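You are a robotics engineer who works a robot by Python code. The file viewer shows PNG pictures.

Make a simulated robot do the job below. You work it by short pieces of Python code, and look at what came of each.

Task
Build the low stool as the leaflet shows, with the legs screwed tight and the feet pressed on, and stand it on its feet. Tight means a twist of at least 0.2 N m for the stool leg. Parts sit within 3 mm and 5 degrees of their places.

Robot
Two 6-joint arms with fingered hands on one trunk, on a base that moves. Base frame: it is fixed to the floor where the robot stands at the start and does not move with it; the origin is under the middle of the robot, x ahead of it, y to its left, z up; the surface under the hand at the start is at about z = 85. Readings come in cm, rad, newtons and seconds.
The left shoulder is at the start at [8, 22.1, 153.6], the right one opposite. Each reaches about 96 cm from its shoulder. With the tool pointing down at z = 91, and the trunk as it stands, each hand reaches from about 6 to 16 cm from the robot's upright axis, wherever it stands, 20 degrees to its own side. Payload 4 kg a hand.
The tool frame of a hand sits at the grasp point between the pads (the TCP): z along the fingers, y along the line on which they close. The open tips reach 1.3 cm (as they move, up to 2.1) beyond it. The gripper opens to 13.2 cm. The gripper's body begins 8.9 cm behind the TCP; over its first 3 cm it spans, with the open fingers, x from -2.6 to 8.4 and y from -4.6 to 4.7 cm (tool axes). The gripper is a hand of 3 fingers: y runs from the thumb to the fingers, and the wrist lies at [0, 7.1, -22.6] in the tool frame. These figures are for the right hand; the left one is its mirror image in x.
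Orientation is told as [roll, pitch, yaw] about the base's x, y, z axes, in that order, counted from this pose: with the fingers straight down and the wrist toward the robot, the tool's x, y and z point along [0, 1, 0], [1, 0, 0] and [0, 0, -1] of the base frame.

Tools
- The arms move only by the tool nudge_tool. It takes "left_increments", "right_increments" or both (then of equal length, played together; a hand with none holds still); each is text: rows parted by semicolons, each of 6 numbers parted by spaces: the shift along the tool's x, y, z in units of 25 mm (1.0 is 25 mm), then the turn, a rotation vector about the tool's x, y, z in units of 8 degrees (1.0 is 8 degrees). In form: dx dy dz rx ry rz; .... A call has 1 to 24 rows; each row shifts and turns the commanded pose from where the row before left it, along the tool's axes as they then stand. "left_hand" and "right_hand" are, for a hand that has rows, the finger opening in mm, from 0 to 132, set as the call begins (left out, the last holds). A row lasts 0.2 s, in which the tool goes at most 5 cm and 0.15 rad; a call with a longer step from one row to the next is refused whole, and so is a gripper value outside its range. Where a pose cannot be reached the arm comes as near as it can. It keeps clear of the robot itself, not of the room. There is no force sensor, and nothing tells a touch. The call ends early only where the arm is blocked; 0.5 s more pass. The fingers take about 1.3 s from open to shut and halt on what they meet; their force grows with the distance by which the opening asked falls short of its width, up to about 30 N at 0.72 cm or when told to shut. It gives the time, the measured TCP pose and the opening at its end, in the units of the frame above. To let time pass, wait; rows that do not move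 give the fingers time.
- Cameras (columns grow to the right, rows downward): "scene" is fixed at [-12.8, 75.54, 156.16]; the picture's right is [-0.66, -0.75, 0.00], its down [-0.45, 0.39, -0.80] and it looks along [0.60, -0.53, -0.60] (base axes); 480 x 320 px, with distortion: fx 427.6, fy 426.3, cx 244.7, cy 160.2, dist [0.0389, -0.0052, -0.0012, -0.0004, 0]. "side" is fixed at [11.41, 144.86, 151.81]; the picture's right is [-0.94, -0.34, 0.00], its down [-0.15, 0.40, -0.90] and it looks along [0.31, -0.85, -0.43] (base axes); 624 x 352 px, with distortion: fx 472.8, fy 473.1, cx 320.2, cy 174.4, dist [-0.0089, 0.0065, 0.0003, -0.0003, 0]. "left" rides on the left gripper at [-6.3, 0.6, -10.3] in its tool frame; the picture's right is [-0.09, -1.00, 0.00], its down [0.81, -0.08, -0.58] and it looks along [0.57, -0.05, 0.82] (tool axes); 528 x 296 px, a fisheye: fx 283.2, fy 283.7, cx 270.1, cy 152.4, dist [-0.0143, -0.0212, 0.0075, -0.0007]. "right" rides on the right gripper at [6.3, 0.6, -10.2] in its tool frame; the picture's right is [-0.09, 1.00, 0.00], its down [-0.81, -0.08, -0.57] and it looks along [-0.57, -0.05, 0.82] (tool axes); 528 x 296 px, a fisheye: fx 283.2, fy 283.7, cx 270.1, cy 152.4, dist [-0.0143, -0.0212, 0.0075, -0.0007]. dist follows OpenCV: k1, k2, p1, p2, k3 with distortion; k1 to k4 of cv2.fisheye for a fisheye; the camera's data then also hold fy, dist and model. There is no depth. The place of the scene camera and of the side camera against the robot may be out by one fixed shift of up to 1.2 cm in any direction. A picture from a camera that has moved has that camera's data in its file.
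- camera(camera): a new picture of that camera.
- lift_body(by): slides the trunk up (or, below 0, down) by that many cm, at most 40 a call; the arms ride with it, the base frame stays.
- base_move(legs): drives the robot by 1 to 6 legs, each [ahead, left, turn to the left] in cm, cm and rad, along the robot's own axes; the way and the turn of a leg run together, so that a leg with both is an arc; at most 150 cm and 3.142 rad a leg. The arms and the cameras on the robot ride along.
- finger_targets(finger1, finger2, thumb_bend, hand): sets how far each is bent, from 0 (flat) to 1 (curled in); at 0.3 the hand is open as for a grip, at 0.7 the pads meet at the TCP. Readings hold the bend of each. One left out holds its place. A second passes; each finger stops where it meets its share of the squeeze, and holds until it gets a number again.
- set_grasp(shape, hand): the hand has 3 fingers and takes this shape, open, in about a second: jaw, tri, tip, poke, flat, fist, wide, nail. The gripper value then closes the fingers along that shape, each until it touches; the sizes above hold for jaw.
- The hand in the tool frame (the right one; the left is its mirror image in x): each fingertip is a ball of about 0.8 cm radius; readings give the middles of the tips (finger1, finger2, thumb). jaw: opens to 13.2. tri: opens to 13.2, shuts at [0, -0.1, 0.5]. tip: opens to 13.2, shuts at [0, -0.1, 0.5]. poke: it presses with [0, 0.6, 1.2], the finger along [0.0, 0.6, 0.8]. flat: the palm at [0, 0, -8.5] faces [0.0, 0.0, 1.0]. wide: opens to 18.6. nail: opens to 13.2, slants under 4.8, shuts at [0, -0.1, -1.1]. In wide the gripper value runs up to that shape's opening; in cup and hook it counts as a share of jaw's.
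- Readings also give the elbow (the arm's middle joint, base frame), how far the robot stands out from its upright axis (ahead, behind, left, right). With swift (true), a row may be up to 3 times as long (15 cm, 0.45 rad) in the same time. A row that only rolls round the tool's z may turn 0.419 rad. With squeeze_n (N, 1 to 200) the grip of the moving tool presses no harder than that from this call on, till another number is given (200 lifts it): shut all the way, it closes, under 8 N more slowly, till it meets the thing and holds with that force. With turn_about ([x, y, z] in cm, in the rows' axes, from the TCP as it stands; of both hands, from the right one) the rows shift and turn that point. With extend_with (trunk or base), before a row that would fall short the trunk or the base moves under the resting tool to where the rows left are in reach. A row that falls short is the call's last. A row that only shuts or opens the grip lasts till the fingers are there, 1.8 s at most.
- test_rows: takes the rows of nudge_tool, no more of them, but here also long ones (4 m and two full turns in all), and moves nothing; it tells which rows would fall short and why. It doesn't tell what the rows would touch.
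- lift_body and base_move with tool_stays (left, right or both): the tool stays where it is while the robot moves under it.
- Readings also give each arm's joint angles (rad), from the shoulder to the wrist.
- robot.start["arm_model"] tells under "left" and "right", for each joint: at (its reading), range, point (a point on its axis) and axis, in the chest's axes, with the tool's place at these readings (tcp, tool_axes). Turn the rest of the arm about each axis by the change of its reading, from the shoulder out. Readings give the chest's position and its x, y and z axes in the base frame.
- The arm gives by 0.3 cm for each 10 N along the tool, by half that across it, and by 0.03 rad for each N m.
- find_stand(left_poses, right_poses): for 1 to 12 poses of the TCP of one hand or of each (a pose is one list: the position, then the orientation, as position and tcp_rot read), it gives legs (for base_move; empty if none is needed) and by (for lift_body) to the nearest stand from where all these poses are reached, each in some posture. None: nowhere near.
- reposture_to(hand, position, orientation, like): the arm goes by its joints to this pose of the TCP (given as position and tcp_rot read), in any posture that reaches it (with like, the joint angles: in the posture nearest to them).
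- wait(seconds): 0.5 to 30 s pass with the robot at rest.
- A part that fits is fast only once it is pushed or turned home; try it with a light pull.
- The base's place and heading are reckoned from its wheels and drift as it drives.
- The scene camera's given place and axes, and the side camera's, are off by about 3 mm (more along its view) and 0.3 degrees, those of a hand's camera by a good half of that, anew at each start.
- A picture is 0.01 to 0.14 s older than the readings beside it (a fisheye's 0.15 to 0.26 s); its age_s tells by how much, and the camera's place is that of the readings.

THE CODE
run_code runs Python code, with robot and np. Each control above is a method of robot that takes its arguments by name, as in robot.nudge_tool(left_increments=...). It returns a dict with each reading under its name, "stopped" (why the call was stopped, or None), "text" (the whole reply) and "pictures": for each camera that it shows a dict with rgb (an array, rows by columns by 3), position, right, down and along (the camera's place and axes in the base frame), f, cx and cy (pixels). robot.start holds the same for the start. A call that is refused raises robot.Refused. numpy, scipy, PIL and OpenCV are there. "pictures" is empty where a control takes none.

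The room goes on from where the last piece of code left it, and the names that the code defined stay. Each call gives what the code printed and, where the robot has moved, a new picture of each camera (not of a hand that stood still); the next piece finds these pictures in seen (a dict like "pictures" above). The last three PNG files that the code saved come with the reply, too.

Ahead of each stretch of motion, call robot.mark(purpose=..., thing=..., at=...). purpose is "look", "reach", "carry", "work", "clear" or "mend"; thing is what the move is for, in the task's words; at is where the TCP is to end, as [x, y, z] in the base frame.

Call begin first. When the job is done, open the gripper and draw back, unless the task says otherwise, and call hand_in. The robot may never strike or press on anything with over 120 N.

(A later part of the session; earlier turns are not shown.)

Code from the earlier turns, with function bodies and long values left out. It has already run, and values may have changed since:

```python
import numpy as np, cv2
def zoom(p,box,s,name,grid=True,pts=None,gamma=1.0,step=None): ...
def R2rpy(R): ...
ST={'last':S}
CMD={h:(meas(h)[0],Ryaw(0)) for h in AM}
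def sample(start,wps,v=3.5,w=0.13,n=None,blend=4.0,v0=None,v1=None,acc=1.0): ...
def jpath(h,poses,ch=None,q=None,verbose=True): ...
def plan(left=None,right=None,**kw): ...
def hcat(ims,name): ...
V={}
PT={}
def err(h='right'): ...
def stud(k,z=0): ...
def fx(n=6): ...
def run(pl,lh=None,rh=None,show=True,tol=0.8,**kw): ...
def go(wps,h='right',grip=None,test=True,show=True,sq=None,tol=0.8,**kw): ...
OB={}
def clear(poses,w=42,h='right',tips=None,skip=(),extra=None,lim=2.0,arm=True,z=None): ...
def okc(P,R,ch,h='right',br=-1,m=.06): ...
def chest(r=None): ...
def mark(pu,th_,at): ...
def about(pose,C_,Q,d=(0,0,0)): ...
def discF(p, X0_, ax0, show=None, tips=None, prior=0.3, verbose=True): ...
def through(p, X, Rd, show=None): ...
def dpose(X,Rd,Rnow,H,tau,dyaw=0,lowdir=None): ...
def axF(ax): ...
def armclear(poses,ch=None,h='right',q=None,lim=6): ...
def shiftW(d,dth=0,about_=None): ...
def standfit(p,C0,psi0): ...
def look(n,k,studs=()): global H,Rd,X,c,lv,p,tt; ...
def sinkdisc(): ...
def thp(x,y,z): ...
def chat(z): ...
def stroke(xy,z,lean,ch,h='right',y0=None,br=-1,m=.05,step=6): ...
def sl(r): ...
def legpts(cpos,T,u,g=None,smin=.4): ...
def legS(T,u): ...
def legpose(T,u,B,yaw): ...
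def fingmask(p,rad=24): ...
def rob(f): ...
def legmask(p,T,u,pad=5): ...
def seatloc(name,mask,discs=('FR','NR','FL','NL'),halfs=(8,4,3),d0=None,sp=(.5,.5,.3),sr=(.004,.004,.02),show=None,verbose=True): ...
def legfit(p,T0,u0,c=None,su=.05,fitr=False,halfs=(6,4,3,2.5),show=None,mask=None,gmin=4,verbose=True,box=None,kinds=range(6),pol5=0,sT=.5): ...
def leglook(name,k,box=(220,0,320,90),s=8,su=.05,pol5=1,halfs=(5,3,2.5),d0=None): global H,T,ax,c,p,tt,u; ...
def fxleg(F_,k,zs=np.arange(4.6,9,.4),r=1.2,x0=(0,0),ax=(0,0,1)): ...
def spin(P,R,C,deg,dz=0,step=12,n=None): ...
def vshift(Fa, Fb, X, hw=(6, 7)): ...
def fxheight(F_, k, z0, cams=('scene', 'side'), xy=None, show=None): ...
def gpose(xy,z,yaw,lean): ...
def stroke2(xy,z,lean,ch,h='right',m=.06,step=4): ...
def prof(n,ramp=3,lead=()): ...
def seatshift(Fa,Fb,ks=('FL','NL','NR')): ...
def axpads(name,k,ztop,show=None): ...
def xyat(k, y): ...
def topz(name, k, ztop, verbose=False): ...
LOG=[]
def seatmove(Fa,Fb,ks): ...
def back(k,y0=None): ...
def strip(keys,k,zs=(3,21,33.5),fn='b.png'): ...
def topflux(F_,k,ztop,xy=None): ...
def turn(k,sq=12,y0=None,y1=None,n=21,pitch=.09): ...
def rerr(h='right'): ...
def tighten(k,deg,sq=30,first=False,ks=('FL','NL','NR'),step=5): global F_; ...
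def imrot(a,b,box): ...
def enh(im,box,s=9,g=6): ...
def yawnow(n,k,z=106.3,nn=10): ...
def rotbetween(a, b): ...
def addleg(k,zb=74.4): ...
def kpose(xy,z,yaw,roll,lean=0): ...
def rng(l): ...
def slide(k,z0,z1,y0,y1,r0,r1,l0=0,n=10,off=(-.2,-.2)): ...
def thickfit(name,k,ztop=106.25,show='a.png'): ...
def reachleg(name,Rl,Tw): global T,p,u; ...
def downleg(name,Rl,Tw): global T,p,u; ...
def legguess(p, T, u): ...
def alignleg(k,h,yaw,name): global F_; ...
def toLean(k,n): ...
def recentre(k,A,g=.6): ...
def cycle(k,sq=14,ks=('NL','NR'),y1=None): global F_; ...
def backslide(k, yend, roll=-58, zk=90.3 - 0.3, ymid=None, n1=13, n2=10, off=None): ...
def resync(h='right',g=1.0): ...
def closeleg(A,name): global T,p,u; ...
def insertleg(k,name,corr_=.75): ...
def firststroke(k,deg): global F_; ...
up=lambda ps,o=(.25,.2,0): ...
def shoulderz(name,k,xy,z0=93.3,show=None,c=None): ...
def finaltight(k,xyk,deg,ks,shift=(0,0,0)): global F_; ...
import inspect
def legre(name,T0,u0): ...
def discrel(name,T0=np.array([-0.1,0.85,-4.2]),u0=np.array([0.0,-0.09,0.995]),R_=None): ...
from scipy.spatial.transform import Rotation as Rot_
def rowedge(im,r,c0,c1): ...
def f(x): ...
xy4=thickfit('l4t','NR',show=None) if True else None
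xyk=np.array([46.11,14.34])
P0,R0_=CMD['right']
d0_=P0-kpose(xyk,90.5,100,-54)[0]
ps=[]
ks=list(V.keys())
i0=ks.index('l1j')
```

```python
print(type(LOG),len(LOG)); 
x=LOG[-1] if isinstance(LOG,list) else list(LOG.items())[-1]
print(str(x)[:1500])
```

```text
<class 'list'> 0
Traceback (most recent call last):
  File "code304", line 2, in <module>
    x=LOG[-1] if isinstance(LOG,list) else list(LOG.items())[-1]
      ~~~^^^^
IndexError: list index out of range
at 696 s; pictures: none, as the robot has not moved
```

```python
import io,contextlib
def quiet(f,*a,**k):
    with contextlib.redirect_stdout(io.StringIO()): return f(*a,**k)
print(OB.keys())
r=quiet(clear,[kpose(stud('NL')[:2],90.5,120,-54)],46,'right',lim=5); print(r)
ch=chest()
for k in ['NL','FL','FR']:
    print(k)
    for roll in (-35,-42,-48,-54):
        row=''
        for y in range(60,221,10):
            P,R=kpose(stud(k)[:2]+[-.5,-.4],90.5,y,roll)
            q=okc(P,R,ch,'right')
            if q is None: row+='   -- '; continue
            r=quiet(clear,[(P,R)],46,'right',lim=9,skip=('L'+k,))
            m=min([v[0] for v in r.values()]+[9]); row+='%5.1f '%m
        print(roll,row)
print('   ',''.join('%5d '%y for y in range(60,221,10)))
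```

```text
dict_keys(['ntable', 'tray', 'table', 'rodA', 'rodB', 'b1', 'b2', 'b3', 'b4', 'foot1', 'foot2', 'foot3', 'foot4', 'sl1', 'sl2', 'sl3', 'sl4', 'stFR', 'stNR', 'stFL', 'stNL', 'seat', 'leaflet', 'discFR', 'discNR', 'discFL', 'discNL', 'LFR', 'TFR', 'LFL', 'TFL', 'LNL', 'TNL', 'panel', 'tube', 'gear', 'gear2', 'LNR', 'TNR'])
{'LNL': (1.07, 0, (1.2, 3.2, 0.5)), 'TNL': (2.14, 0, (-1.2, 3.2, 0.5))}
NL
-35    --    --    --    --    --    --    --   2.3   2.4   2.5   2.5   2.4   2.3   2.3   0.9   0.2   1.1 
-42    --    --    --    --    --    --    --   2.2   2.3   2.4   2.5   2.5   2.4   0.3  -1.9  -2.1    -- 
-48    --    --    --    --    --    --    --   2.1   2.2   2.3   2.4   2.5   1.6  -0.9  -3.6    --   0.5 
-54    --    --    --    --    --    --    --   2.1   2.2   2.2   2.3   2.4   0.8  -1.7    --  -1.8   1.4 
FL
-35    --    --    --    --    --    --    --    --   2.0   2.5   2.5   2.4   2.3   2.3   0.9    --    -- 
-42    --    --    --    --    --    --    --    --   2.3   2.4   2.4   2.1   2.4   0.3    --    --    -- 
-48    --    --    --    --    --    --    --    --   2.2   2.3   0.5   0.7   1.6    --    --    --    -- 
-54    --    --    --    --    --    --    --    --    --   1.1  -1.0  -0.1   0.8  -1.7    --    --    -- 
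FR
-35    --   1.9   0.5  -0.6  -1.2  -2.5  -2.0  -0.2   2.0   2.5   2.5   2.4   2.3   2.3    --   2.2   2.1 
-42    --    --   0.1  -1.2  -2.9  -4.2  -2.1   0.5   2.3   2.4   2.5   2.5   2.4    --    --   2.2   2.2 
-48    --    --  -0.4  -2.0  -3.8  -3.3  -0.9   1.5   2.2   2.3   2.4   2.5   2.5    --   2.4   2.3   2.3 
-54    --    --    --  -2.6  -3.9  -2.6  -0.1   2.1   2.2   2.2   2.3   2.4    --   2.5   2.4   2.4   2.4 
       60    70    80    90   100   110   120   130   140   150   160   170   180   190   200   210   220
at 696 s; pictures: none, as the robot has not moved
```

```python
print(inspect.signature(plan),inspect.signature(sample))
resync(g=.8)
def hop(k0xy,y0,r0,k1,y1=175,r1=-42,off=(-.5,-.38),ztop=109.3):
    xy1=stud(k1)[:2]+np.array(off)
    P0,R0_=CMD['right']
    w=[]
    for z,f in ((98,0.0),(105.5,0.)):
        w.append(kpose(k0xy,z,y0+(y1-y0)*(z-90.5)/40,r0+(r1-r0)*min(1,(z-90.5)/15)))
    d=xy1-k0xy
    w.append(kpose(k0xy+d*.08,ztop-.5,y0+(y1-y0)*.55,r1))
    w.append(kpose(k0xy+d*.5,ztop+.8,y0+(y1-y0)*.85,r1))
    w.append(kpose(k0xy+d*.93,ztop-.3,y1,r1))
    w.append(kpose(xy1,105,y1,r1)); w.append(kpose(xy1,90.5,y1,r1))
    return w
w=hop(xyk,114,-54,'NL')
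pl=plan(w) if False else None
import dis
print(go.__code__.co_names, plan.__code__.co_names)
```

```text
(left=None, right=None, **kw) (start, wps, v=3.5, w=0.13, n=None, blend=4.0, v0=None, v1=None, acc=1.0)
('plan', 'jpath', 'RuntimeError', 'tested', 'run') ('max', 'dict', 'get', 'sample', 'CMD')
at 696 s; pictures: none, as the robot has not moved
```

```python
def prep(w,v=3.5,wr=0.13,blend=3.0,wopen=56,skip=(),**kw):
    ps=sample(CMD['right'],w,v=v,w=wr,blend=blend,**kw)
    print('rows',len(ps))
    dense=[]
    for a,b in zip([CMD['right']]+ps[:-1],ps):
        for s in (.33,.67,1): dense.append((a[0]+(b[0]-a[0])*s,Rot_.from_rotvec(Rot_.from_matrix(b[1]@a[1].T).as_rotvec()*s).as_matrix()@a[1]))
    clear([(P+[.45,.35,0],R) for P,R in dense],wopen,'right',lim=2.0,skip=skip); jpath('right',ps); armclear(ps)
    return ps
ps=prep(w,v=4.0,wr=.14)
for P,R in ps: print(np.round(P,1),np.round(np.degrees(R2rpy(R))))
```

```text
rows 17
clear: [('LNR', (1.47, 0, (0.0, -3.6, 0.4))), ('LNL', (1.65, 45, (0.0, -3.6, 0.4))), ('TNR', (1.7, 15, (0.0, -3.6, 0.4))), ('TNL', (1.94, 34, (-1.2, 3.6, 0.5)))]
right n 17 min margin 0.30 maxstep 0.22 bad [] qend [-0.753  0.163  0.     1.106 -0.967 -0.679 -0.91 ]
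 arm: [('TNR', (2.5, 16))]
[45.8 14.3 92.5] [-53.   0. 116.]
[45.8 14.2 95. ] [-51.   0. 120.]
[45.9 14.1 98.3] [-48.   0. 125.]
[ 45.9  14.1 102.1] [-45.   0. 131.]
[ 46.   14.3 105.8] [-42.   0. 138.]
[ 46.   15.4 108.3] [-42.   0. 145.]
[ 46.1  17.9 109.5] [-42.   0. 153.]
[ 46.1  21.2 110. ] [-42.   0. 160.]
[ 46.2  24.9 110.2] [-42.   0. 167.]
[ 46.3  28.6 109.8] [-42.   0. 172.]
[ 46.3  32.  108.2] [-42.   0. 175.]
[ 46.3  33.  104.6] [-42.   0. 175.]
[ 46.3  33.1 100.8] [-42.   0. 175.]
[46.3 33.1 97.1] [-42.   0. 175.]
[46.3 33.1 94.1] [-42.   0. 175.]
[46.3 33.1 92. ] [-42.   0. 175.]
[46.3 33.1 90.8] [-42.   0. 175.]
at 696 s; pictures: none, as the robot has not moved
```

```python
mark('reach','leg',ps[-1][0])
run({'right':ps},rh=56,swift=True,tol=1.5)
xyk=thickfit('rt1','NL'); print(xyk)
```

```text
right [46.175 32.919 90.85 ] [-42.055   0.    175.074] err [-0.132 -0.169  0.016] [ 0.055 -0.005  0.074] w 5.59 chestz 157.66 t 700.4
axis nearest the grip point [-0.1  -0.1   0.54] offset world [0.22 0.12 0.  ] in cmd frame - stud [-0.28 -0.26] n 59
[46.449 33.516]
at 700 s; pictures: scene, right, side, a.png
```

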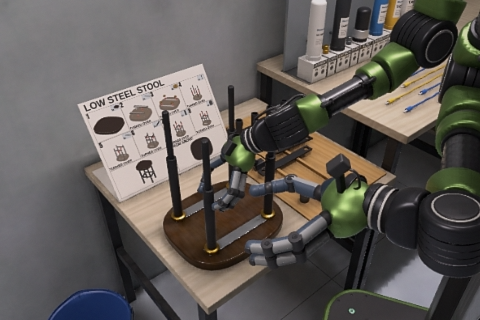

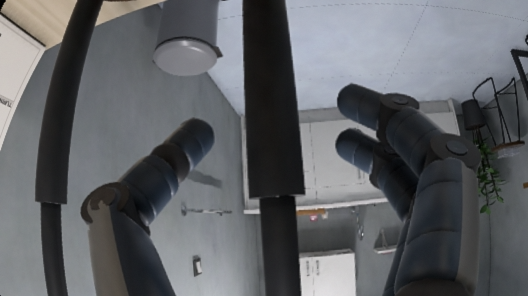

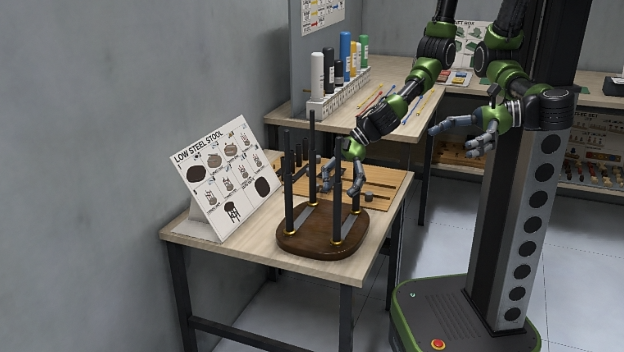

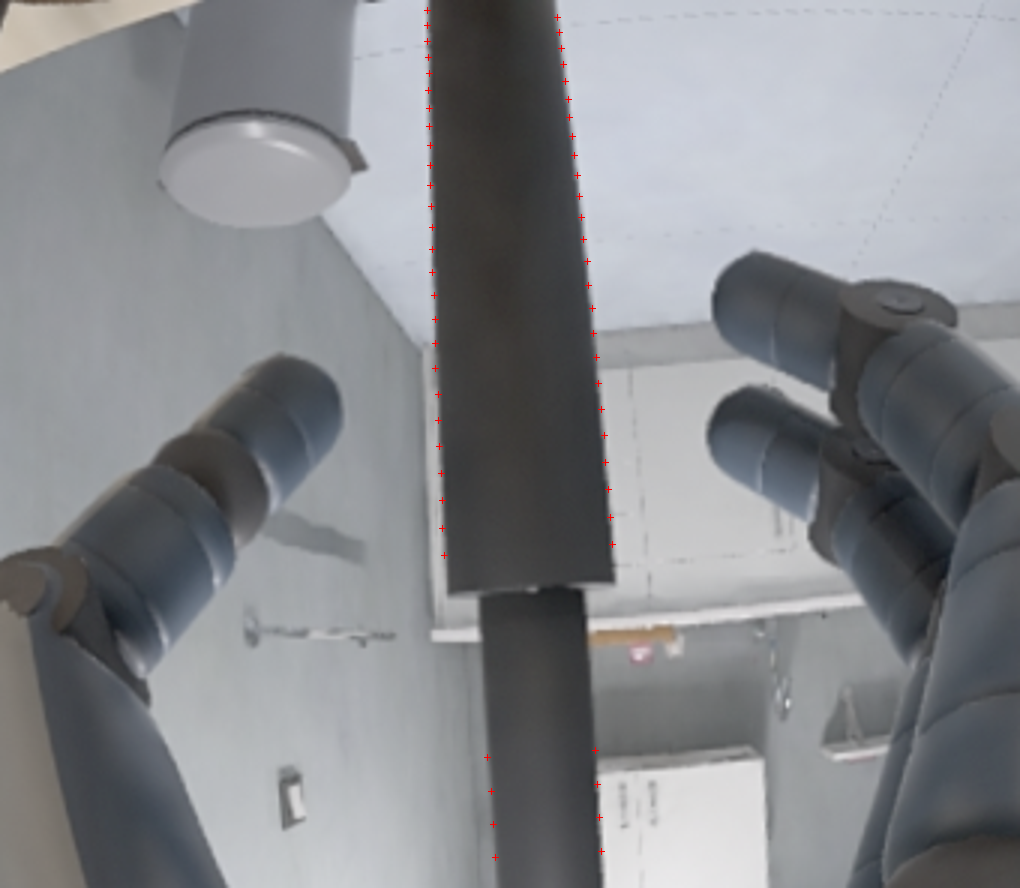

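```python
r=finaltight('NL',np.array([46.38,33.44]),33,('FL',),shift=(0.15,0.04,0))
```

```text
right [46.094 33.138 90.8  ] [-41.711  -0.172 143.103] err [-0.18   0.002 -0.034] [-0.125  0.312  1.103] w 1.86 chestz 157.84 t 704.2
lag [-0.17  0.31  1.03] [[1.24, 1.54, 0.4], [-1.24, 1.73, 0.46], [-0.08, -1.69, 0.27]]
[[0.0, -0.01], [-0.01, 0.0]]
right [46.274 33.079 91.02 ] [-42.112  -0.286 142.244] err [ 0.    -0.057  0.186] [0.265 0.157 0.243] w 5.02 chestz 157.75 t 706.3
tips [[1.19, 3.44, 0.46], [-1.18, 3.33, 0.51], [-0.06, -3.42, 0.37]] bend [0.55, 0.55, 0.55]
spring-back [ 0.38 -0.15 -0.86] [ 0.18 -0.06  0.22] [-0.003  0.005  0.    -0.007 -0.003 -0.014  0.019]
moved [-0.12  0.05  0.03] turned [ 0.56 -0.07 -1.45] n 171
at 706 s; pictures: scene, right, side
```

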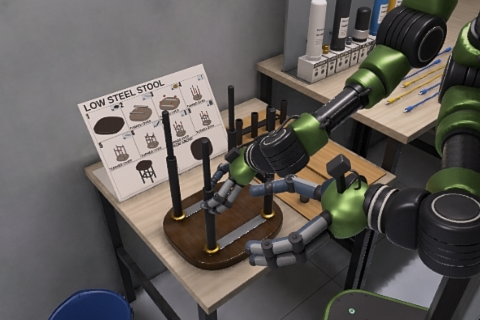

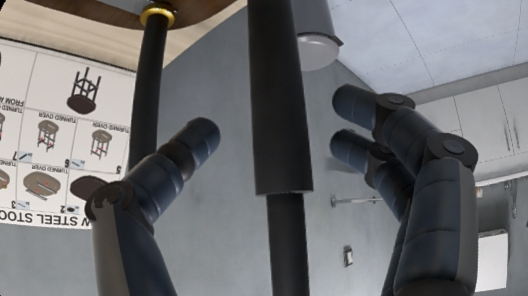

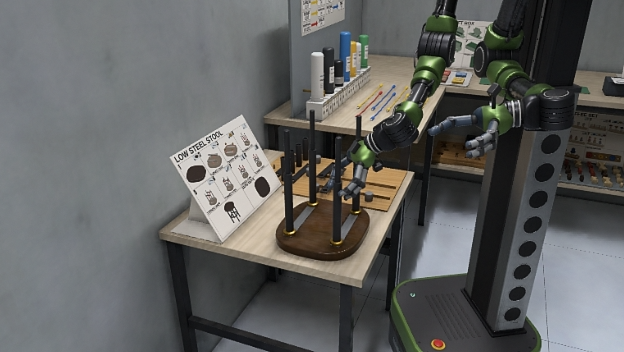

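```python
w=hop(np.array([46.38,33.44]),142,-42,'FL',y1=176,off=(-.38,-.33))
ps=prep(w,v=4.0,wr=.14)
xy1=stud('FL')[:2]+[-.38,-.33]
tw=[kpose(xy1,90.5,y,-42) for y in np.linspace(176,144,9)]
clear([(P+[.45,.35,0],R) for P,R in tw],50,'right',lim=3,skip=('LFL',));_=armclear(tw)
```

```text
rows 15
clear: [('TNL', (0.49, 16, (1.2, 3.6, 0.5))), ('TFL', (1.44, 27, (0.0, -3.6, 0.4))), ('LNL', (1.52, 4, (1.2, 3.6, 0.5))), ('LFL', (1.53, 44, (1.2, 3.6, 0.5)))]
right n 15 min margin 0.69 maxstep 0.21 bad [] qend [-0.443  0.405  0.     0.748 -0.933 -0.361 -1.081]
 arm: [('TNR', (0.5, 14)), ('TFR', (2.3, 13))]
clear: [('TFL', (2.36, 1, (-1.2, 3.6, 0.0))), ('TNR', (2.7, 3, (0.0, 7.1, -22.6)))]
 arm: [('TNR', (-0.3, 3)), ('TFR', (2.3, 0)), ('TNL', (3.3, 8))]
at 706 s; pictures: none, as the robot has not moved
```

```python
for roll in (-30,-33,-36):
  for z in (90.5,91.2):
    tw=[kpose(xy1,z,y,roll) for y in np.linspace(176,144,9)]
    print(roll,z,[okc(P,R,chest(),'right') is not None for P,R in tw])
    clear([(P+[.45,.35,0],R) for P,R in tw],50,'right',lim=3,skip=('LFL',));_=armclear(tw)
```

```text
-30 90.5 [True, True, True, True, True, True, True, True, True]
clear: [('TFL', (2.22, 8, (0.0, 0.0, -11.5))), ('TNL', (2.56, 8, (0.0, 5.6, -20.5)))]
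 arm: [('TNL', (1.9, 8)), ('TNR', (3.4, 1)), ('TFL', (4.0, 0)), ('TFR', (5.0, 0))]
-30 91.2 [True, True, True, True, True, True, True, True, True]
clear: [('TFL', (2.14, 0, (-1.2, 3.4, 0.5))), ('TNL', (2.84, 8, (0.0, 5.6, -20.5)))]
 arm: [('TNL', (2.2, 8)), ('TNR', (3.8, 1)), ('TFL', (4.0, 0)), ('TFR', (5.0, 0))]
-33 90.5 [True, True, True, True, True, True, True, True, True]
clear: [('TFL', (2.44, 0, (-1.2, 3.6, 0.0))), ('TNL', (2.65, 8, (0.0, 5.6, -20.5)))]
 arm: [('TNL', (2.0, 8)), ('TNR', (2.4, 1)), ('TFR', (4.2, 0)), ('TFL', (4.8, 2))]
-33 91.2 [True, True, True, True, True, True, True, True, True]
clear: [('TFL', (2.11, 1, (-1.2, 3.4, 0.5))), ('TNL', (2.87, 8, (0.0, 5.6, -20.5)))]
 arm: [('TNL', (2.3, 8)), ('TNR', (2.9, 2)), ('TFR', (4.3, 0)), ('TFL', (4.8, 2))]
-36 90.5 [True, True, True, True, True, True, True, True, True]
clear: [('TFL', (2.41, 0, (-1.2, 3.6, 0.0))), ('TNL', (2.87, 8, (0.0, 5.6, -20.5)))]
 arm: [('TNR', (1.5, 2)), ('TNL', (2.3, 8)), ('TFR', (3.5, 0)), ('TFL', (5.5, 0))]
-36 91.2 [True, True, True, True, True, True, True, True, True]
clear: [('TFL', (2.07, 0, (-1.2, 3.4, 0.5)))]
 arm: [('TNR', (1.9, 2)), ('TNL', (2.5, 8)), ('TFR', (3.5, 0)), ('TFL', (5.5, 0))]
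at 706 s; pictures: none, as the robot has not moved
```

```python
w=hop(np.array([46.38,33.44]),142,-42,'FL',y1=176,r1=-33,off=(-.38,-.33),ztop=110.8)
ps=prep(w,v=4.0,wr=.14)
```

```text
rows 16
clear: [('TNL', (1.36, 16, (1.2, 3.6, 0.5))), ('LNL', (1.52, 2, (1.2, 3.6, 0.5))), ('LFL', (1.56, 47, (1.2, 3.6, 0.5))), ('TFL', (1.82, 30, (0.0, -3.6, 0.4)))]
right n 16 min margin 0.57 maxstep 0.18 bad [] qend [-0.472  0.463  0.     0.727 -0.795 -0.517 -1.301]
 arm: [('TNR', (2.6, 15)), ('TFR', (4.2, 15)), ('TFL', (4.8, 15))]
at 706 s; pictures: none, as the robot has not moved
```

```python
mark('reach','leg',ps[-1][0])
run({'right':ps},rh=56,swift=True,tol=1.5)
xyk=thickfit('rt2','FL'); print(xyk)
```

```text
right [61.364 33.158 90.94 ] [-33.002  -0.172 176.048] err [-0.072  0.016  0.063] [0.014 0.171 0.048] w 5.49 chestz 157.91 t 710.0
axis nearest the grip point [ 0.03 -0.02  0.43] offset world [ 0.12 -0.04  0.  ] in cmd frame - stud [-0.26 -0.37] n 65
[61.475 33.355]
at 710 s; pictures: scene, right, side, a.png
```

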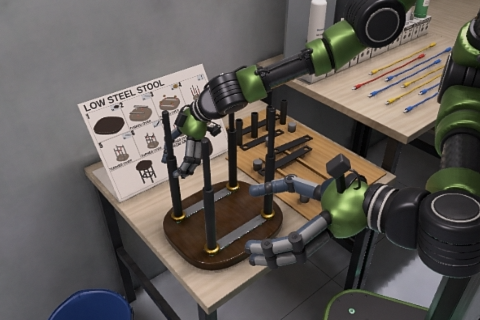

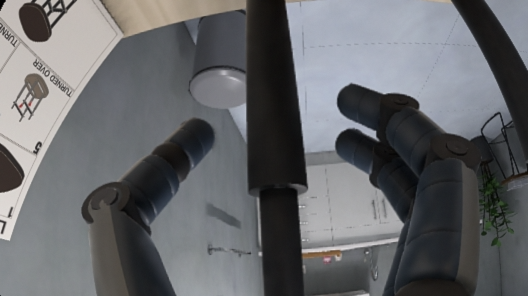

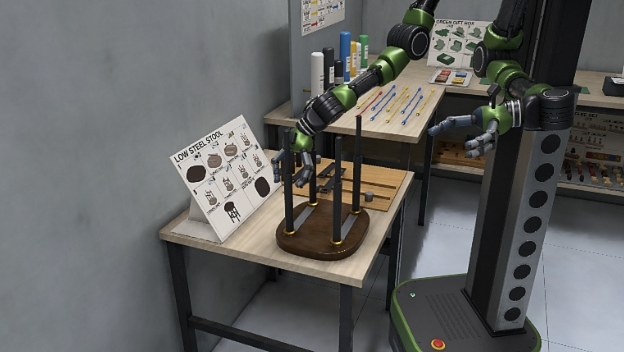

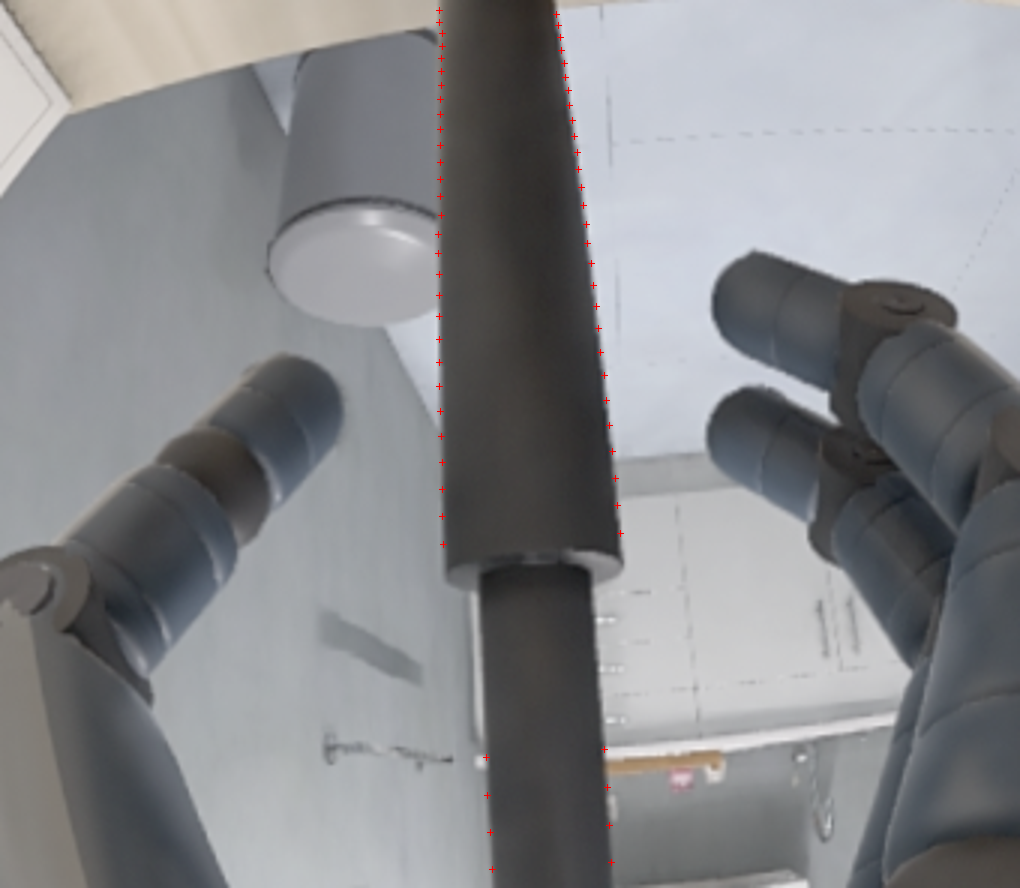

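```python
r=finaltight('FL',np.array([61.43,33.36]),32,('NR',),shift=(0.08,0.0,0))
```

```text
right [61.424 33.098 90.82 ] [-32.716   0.    144.765] err [ 0.037 -0.031 -0.057] [-0.231  0.165  0.765] w 1.76 chestz 157.76 t 714.4
lag [-0.24  0.    0.71] [[1.18, 1.61, 0.41], [-1.22, 1.54, 0.54], [-0.03, -1.58, 0.33]]
[[0.11, -0.04], [-0.04, 0.02]]
right [61.534 33.249 90.91 ] [-33.002   0.    144.306] err [0.146 0.119 0.033] [ 0.002 -0.001  0.306] w 4.99 chestz 157.85 t 715.8
tips [[1.21, 3.42, 0.48], [-1.22, 3.35, 0.47], [-0.02, -3.28, 0.37]] bend [0.55, 0.55, 0.55]
spring-back [ 0.23 -0.17 -0.45] [0.11 0.15 0.09] [-0.002  0.009  0.    -0.012 -0.005 -0.005  0.016]
moved [ 0.03  0.02 -0.02] turned [ 0.3  -0.27 -0.91] n 214
at 716 s; pictures: scene, right, side
```

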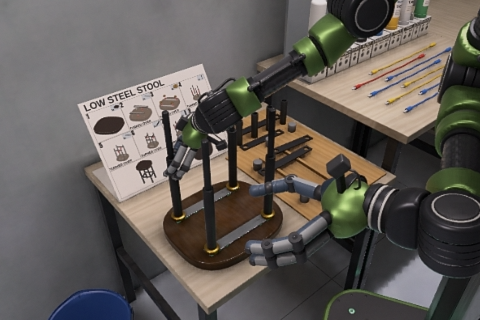

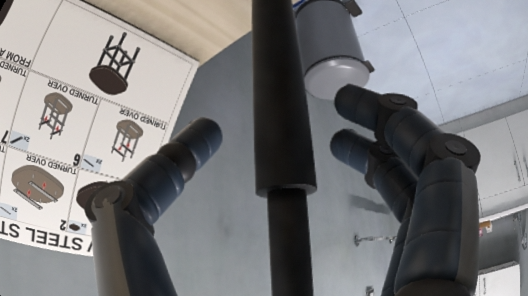

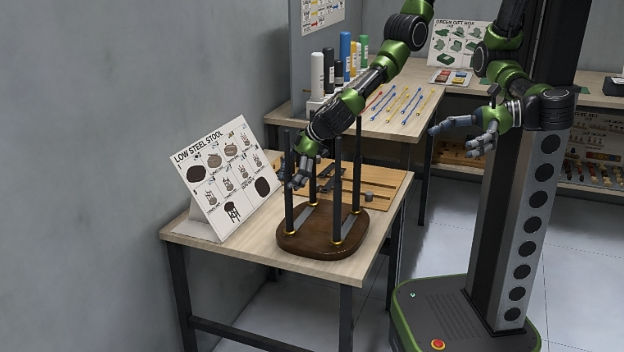

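```python
xyk=np.array([61.42,33.33])
P0,R0_=CMD['right']; d0_=P0-kpose(xyk,90.5,144,-33)[0]
ps=[]
for s in prof(6,2):
    P,R=kpose(xyk,90.5+.5*s,144+32*s,-33-3*s); ps.append((P+d0_*(1-s),R))
mark('reach','leg',ps[-1][0])
run({'right':ps},rh=46,swift=True,tol=1.5)
r=finaltight('FL',xyk,32,('NR',))
```

```text
right [61.544 33.019 91.38 ] [-36.211  -0.229 176.105] err [ 0.043 -0.04   0.016] [0.226 0.214 0.105] w 4.51 chestz 157.85 t 717.6
right [61.354 33.038 91.31 ] [-35.753  -0.057 145.051] err [ 0.009 -0.019 -0.054] [-0.168  0.19   1.051] w 1.89 chestz 157.77 t 721.7
lag [-0.4  -0.02  0.95] [[1.19, 1.65, 0.43], [-1.21, 1.75, 0.45], [-0.02, -1.58, 0.29]]
[[0.22, -0.02], [0.0, 0.03]]
right [61.564 33.079 91.39 ] [-35.867  -0.057 144.249] err [0.219 0.022 0.026] [-0.074  0.124  0.249] w 5.05 chestz 157.79 t 723.1
tips [[1.17, 3.34, 0.48], [-1.24, 3.31, 0.46], [0.01, -3.37, 0.36]] bend [0.55, 0.55, 0.55]
spring-back [ 0.1  -0.07 -0.8 ] [0.21  0.041 0.08 ] [-0.002  0.006  0.    -0.007 -0.003 -0.008  0.016]
moved [-0.09  0.01  0.02] turned [ 0.26 -0.23 -1.15] n 227
at 723 s; pictures: scene, right, side
```

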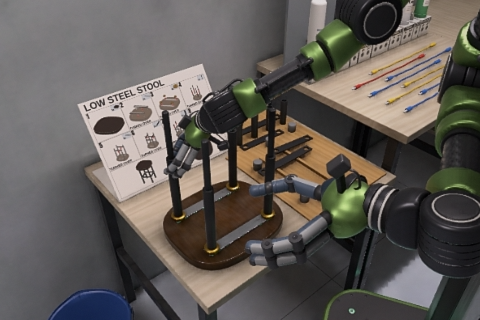

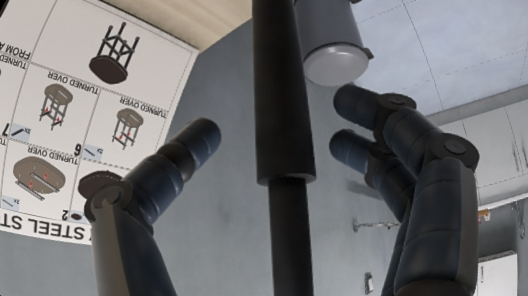

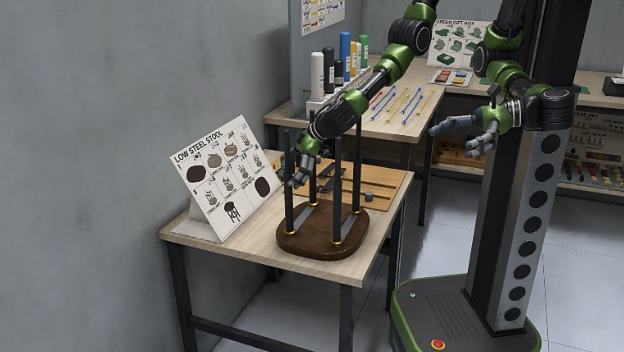

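```python
P0,R0_=CMD['right']
def hop2(k0xy,y0,r0,k1,y1,r1,off,ztop=110.8):
    xy1=stud(k1)[:2]+np.array(off); d=xy1-k0xy
    return [kpose(k0xy,98,y0+(y1-y0)*.15,r0),kpose(k0xy,105.5,y0+(y1-y0)*.35,r0),kpose(k0xy+d*.08,ztop-.5,y0+(y1-y0)*.55,r0),kpose(k0xy+d*.5,ztop+.8,y0+(y1-y0)*.85,(r0+r1)/2),kpose(k0xy+d*.93,ztop-.3,y1,r1*.8+r0*.2),kpose(xy1,105,y1,r1),kpose(xy1,90.5,y1,r1)]
w=hop2(xyk,144,-36,'FR',177,-48,(-.35,-.42),ztop=109.8)
ps=prep(w,v=4.0,wr=.14)
xy1=stud('FR')[:2]+[-.35,-.42]
tw=[kpose(xy1,90.5,y,-48) for y in np.linspace(177,145,9)]
clear([(P+[.45,.35,0],R) for P,R in tw],50,'right',lim=3,skip=('LFR',));_=armclear(tw)
```

```text
rows 16
clear: [('LFL', (1.48, 3, (1.2, 3.6, 0.5))), ('LFR', (1.48, 43, (-1.2, 3.6, 0.5))), ('TFL', (1.72, 13, (-1.2, 3.6, 0.5))), ('TFR', (1.84, 31, (1.2, 3.6, 0.5)))]
right n 16 min margin 0.53 maxstep 0.20 bad [] qend [-0.069 -0.045  0.     1.295  0.338 -0.234 -2.469]
 arm: [('TNL', (3.4, 0)), ('TNR', (4.9, 0)), ('TFL', (5.6, 0))]
clear: [('TFR', (2.26, 2, (-1.2, 3.6, 0.0)))]
 arm: [('TNR', (4.7, 8))]
at 723 s; pictures: none, as the robot has not moved
```

```python
for roll,y1 in ((-42,172),(-42,168),(-48,165),(-54,162)):
    tw=[kpose(xy1,90.5,y,roll) for y in np.linspace(y1,y1-32,5)]
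    print(roll,y1,[np.round(okc(P,R,chest(),'right')[4:],2).tolist() for P,R in tw])
    clear([(P+[.45,.35,0],R) for P,R in tw],50,'right',lim=3,skip=('LFR',));_=armclear(tw)
```

```text
-42 172 [[-0.3, -0.36, -1.83], [-0.66, -0.46, -1.38], [-0.86, -0.6, -1.09], [-0.96, -0.76, -0.89], [-1.01, -0.92, -0.74]]
clear: [('TFR', (2.31, 3, (-1.2, 3.6, 0.0))), ('TNR', (2.76, 4, (0.0, 5.6, -20.5)))]
 arm: [('TNR', (2.3, 4))]
-42 168 [[-0.51, -0.4, -1.58], [-0.78, -0.52, -1.22], [-0.92, -0.68, -0.98], [-0.99, -0.84, -0.81], [-1.02, -1.0, -0.68]]
clear: [('TNR', (1.74, 4, (0.0, 5.6, -20.5))), ('TFR', (2.31, 3, (-1.2, 3.6, 0.0)))]
 arm: [('TNR', (1.3, 4))]
-48 165 [[-0.71, -0.3, -1.29], [-0.99, -0.46, -0.92], [-1.09, -0.65, -0.72], [-1.12, -0.83, -0.58], [-1.13, -1.0, -0.47]]
clear: [('TNR', (1.91, 4, (0.0, 5.6, -20.5))), ('TFR', (2.26, 0, (-1.2, 3.6, 0.0)))]
 arm: [('TNR', (1.7, 4))]
-54 162 [[-1.14, -0.24, -0.77], [-1.27, -0.44, -0.54], [-1.29, -0.65, -0.42], [-1.27, -0.84, -0.33], [-1.24, -1.03, -0.25]]
clear: [('TNR', (2.11, 4, (0.0, 4.0, -18.3))), ('TFR', (2.2, 2, (-1.2, 3.4, 0.5)))]
 arm: [('TNR', (1.9, 4)), ('LNR', (5.4, 4))]
at 723 s; pictures: none, as the robot has not moved
```

```python
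w=hop2(xyk,144,-36,'FR',172,-42,(-.35,-.42),ztop=109.8)
ps=prep(w,v=4.0,wr=.14)
mark('reach','leg',ps[-1][0])
run({'right':ps},rh=56,swift=True,tol=1.5)
xyk=thickfit('rt3','FR'); print(xyk)
```

```text
rows 16
clear: [('LFL', (1.48, 3, (1.2, 3.6, 0.5))), ('LFR', (1.5, 47, (-1.2, 3.6, 0.5))), ('TFL', (1.71, 13, (-1.2, 3.6, 0.5))), ('TFR', (1.88, 31, (1.2, 3.6, 0.5)))]
right n 16 min margin 0.65 maxstep 0.19 bad [] qend [-0.148 -0.052  0.     1.357 -0.303 -0.361 -1.831]
 arm: [('TNL', (3.3, 0)), ('TNR', (4.9, 0)), ('TFL', (5.6, 0))]
right [61.565 13.839 90.66 ] [-41.941  -0.172 171.98 ] err [ 0.191 -0.153 -0.174] [-0.035  0.178 -0.02 ] w 5.62 chestz 157.9 t 726.8
axis nearest the grip point [0.44 0.59 0.05] offset world [-0.56 -0.52  0.  ] in cmd frame - stud [-0.91 -0.94] n 55
[60.753 13.783]
at 727 s; pictures: scene, right, side, a.png
```

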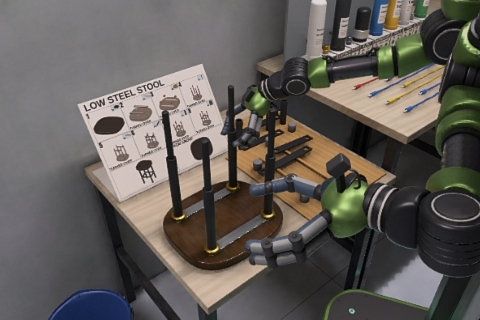

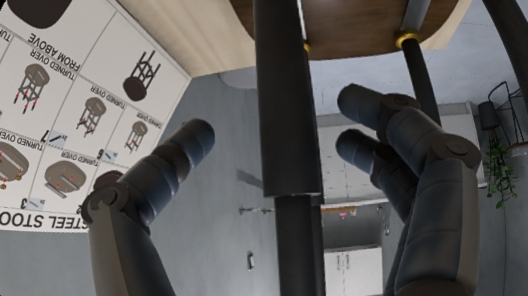

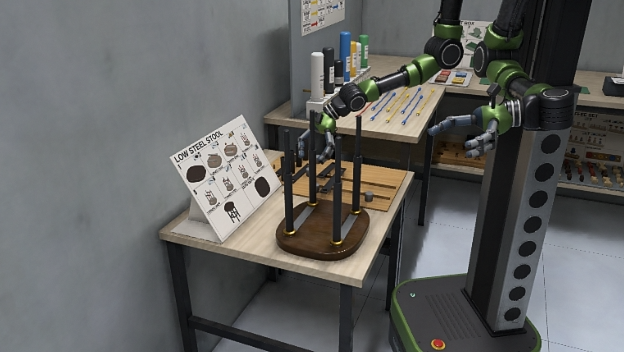

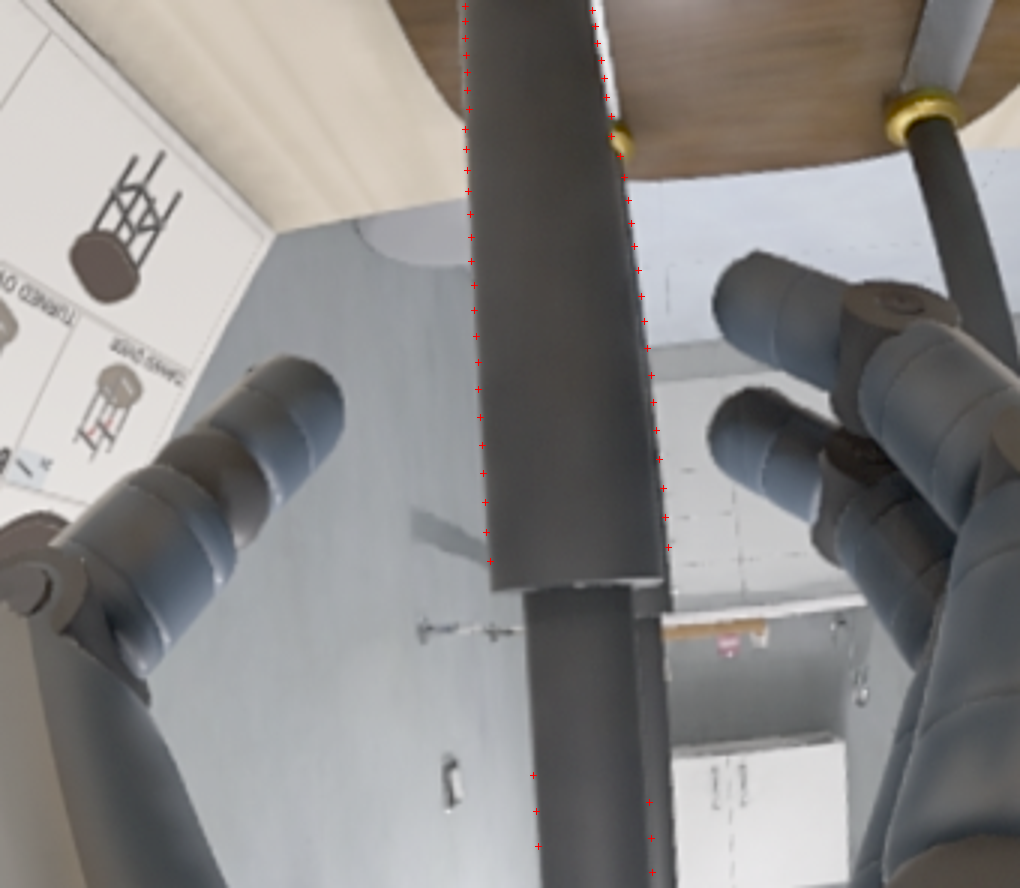

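```python
r=finaltight('FR',np.array([61.08,14.14]),30,('FL',),shift=(-0.33,-0.12,0))
```

```text
right [60.875 13.827 90.65 ] [-41.769   0.    142.931] err [-0.04  -0.099 -0.184] [-0.183  0.141  0.931] w 2.01 chestz 157.83 t 730.6
lag [-0.15 -0.04  0.95] [[1.17, 1.42, 0.44], [-1.23, 1.71, 0.48], [-0.03, -1.68, 0.34]]
[[-0.0, 0.01], [0.0, -0.0]]
right [61.044 14.107 90.9  ] [-42.055  -0.057 142.301] err [0.129 0.182 0.066] [0.079 0.011 0.301] w 5.0 chestz 157.83 t 732.0
tips [[1.27, 3.33, 0.52], [-1.23, 3.28, 0.46], [0.02, -3.42, 0.42]] bend [0.55, 0.55, 0.55]
spring-back [ 0.26 -0.13 -0.63] [0.169 0.28  0.25 ] [-0.002  0.005  0.     0.    -0.002 -0.011  0.013]
moved [ 0.21  0.07 -0.09] turned [ 0.5  -0.45 -0.58] n 268
at 732 s; pictures: scene, right, side
```

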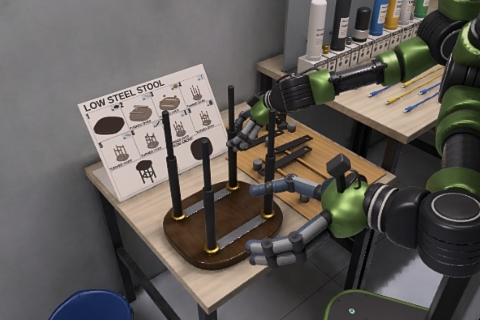

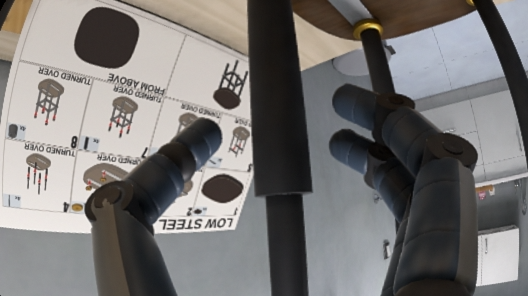

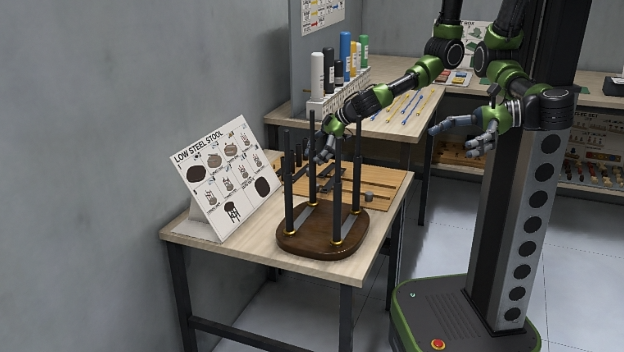

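```python
F_=fx(10)
zoom(F_['scene'],(200,80,380,220),7,'a.png',gamma=.7)
zoom(F_['side'],(260,120,430,230),8,'b.png',gamma=.7)
hcat([zoom(V['l4a'],(0,0,528,296),2,None,gamma=.7,grid=False),zoom(V['l4t'],(0,0,200,148),4,None,gamma=.7,grid=False)],'c.png')
print(PT)
for k in ['b1','b2','b3','b4','sl1','foot1','rodA','rodB','tray']: print(k,OB[k])
```

```text
{'trayNL': array([37.79 ,  5.069, 70.409]), 'trayFL': array([77.162,  4.525, 70.331]), 'disc1': array([71.586, -0.094, 71.675]), 'disc2': array([50.685,  0.068, 71.677]), 'disc3': array([ 60.545, -25.095,  71.642]), 'disc4': array([ 53.953, -24.968,  71.658]), 'foot1': array([65.6  ,  0.659, 73.61 ]), 'foot2': array([45.617,  0.437, 73.6  ]), 'foot3': array([ 72.46 , -11.223,  73.616]), 'g1a': array([56.549,  1.951, 72.389]), 'g1b': array([ 56.147, -17.041,  72.569]), 'g2a': array([42.276, -7.886, 72.758]), 'g2b': array([ 46.938, -26.174,  71.574]), 'b1a': array([61.732,  1.51 , 72.441]), 'b1b': array([ 61.255, -17.477,  72.635]), 'b2a': array([66.927, -8.898, 72.782]), 'b2b': array([ 66.626, -23.842,  71.347]), 'b3a': array([76.348, -4.061, 71.166]), 'b3b': array([ 75.995, -19.085,  71.216]), 'sl1': array([80.071, -3.981, 80.375]), 'sl2': array([ 79.961, -10.928,  80.37 ]), 'sl3': array([ 79.871, -17.975,  80.372]), 'sl1b': array([80.146, -4.151, 70.745]), 'FRt': array([61.692, 14.625, 75.878]), 'NRt': array([46.662, 14.679, 75.898]), 'FLt': array([61.752, 33.593, 75.877]), 'NLt': array([46.725, 33.645, 75.882]), 'FRb': array([61.691, 14.621, 72.844]), 'NRb': array([46.651, 14.691, 72.853]), 'FLb': array([61.744, 33.605, 72.84 ]), 'NLb': array([46.709, 33.642, 72.838]), 'sl4': array([ 79.727, -24.953,  80.377]), 'foot4': array([ 74.043, -23.78 ,  73.615]), 'leg1': array([ 88.706,  -5.75 , 102.465]), 'leg2': array([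 88.579, -12.787, 102.465]), 'leg3': array([ 88.492, -19.819, 102.469]), 'leg4': array([ 88.381, -26.836, 102.465]), 'sh1': array([88.709, -5.748, 89.584]), 'sh2': array([ 88.578, -12.787,  89.533]), 'sh3': array([ 88.491, -19.82 ,  89.489]), 'sh4': array([ 88.381, -26.836,  89.498]), 'lfTL': array([95.566, 40.95 , 96.403]), 'lfTR': array([95.348, -1.342, 96.224]), 'lfBR': array([79.706, -0.737, 70.464]), 'b4a': array([84.275, -7.108, 71.418])}
b1 <function box.<locals>.<lambda> at 0x7f751bbbf4c0>
b2 <function box.<locals>.<lambda> at 0x7f751bbbf240>
b3 <function box.<locals>.<lambda> at 0x7f751bbbef20>
b4 <function box.<locals>.<lambda> at 0x7f751bbbe840>
sl1 <function cyl.<locals>.<lambda> at 0x7f751bbbed40>
foot1 <function cyl.<locals>.<lambda> at 0x7f751bbbede0>
rodA <function box.<locals>.<lambda> at 0x7f751bbbec00>
rodB <function box.<locals>.<lambda> at 0x7f751bbbf560>
tray <function box.<locals>.<lambda> at 0x7f751bb9b7e0>
at 732 s; pictures: a.png, b.png, c.png
```

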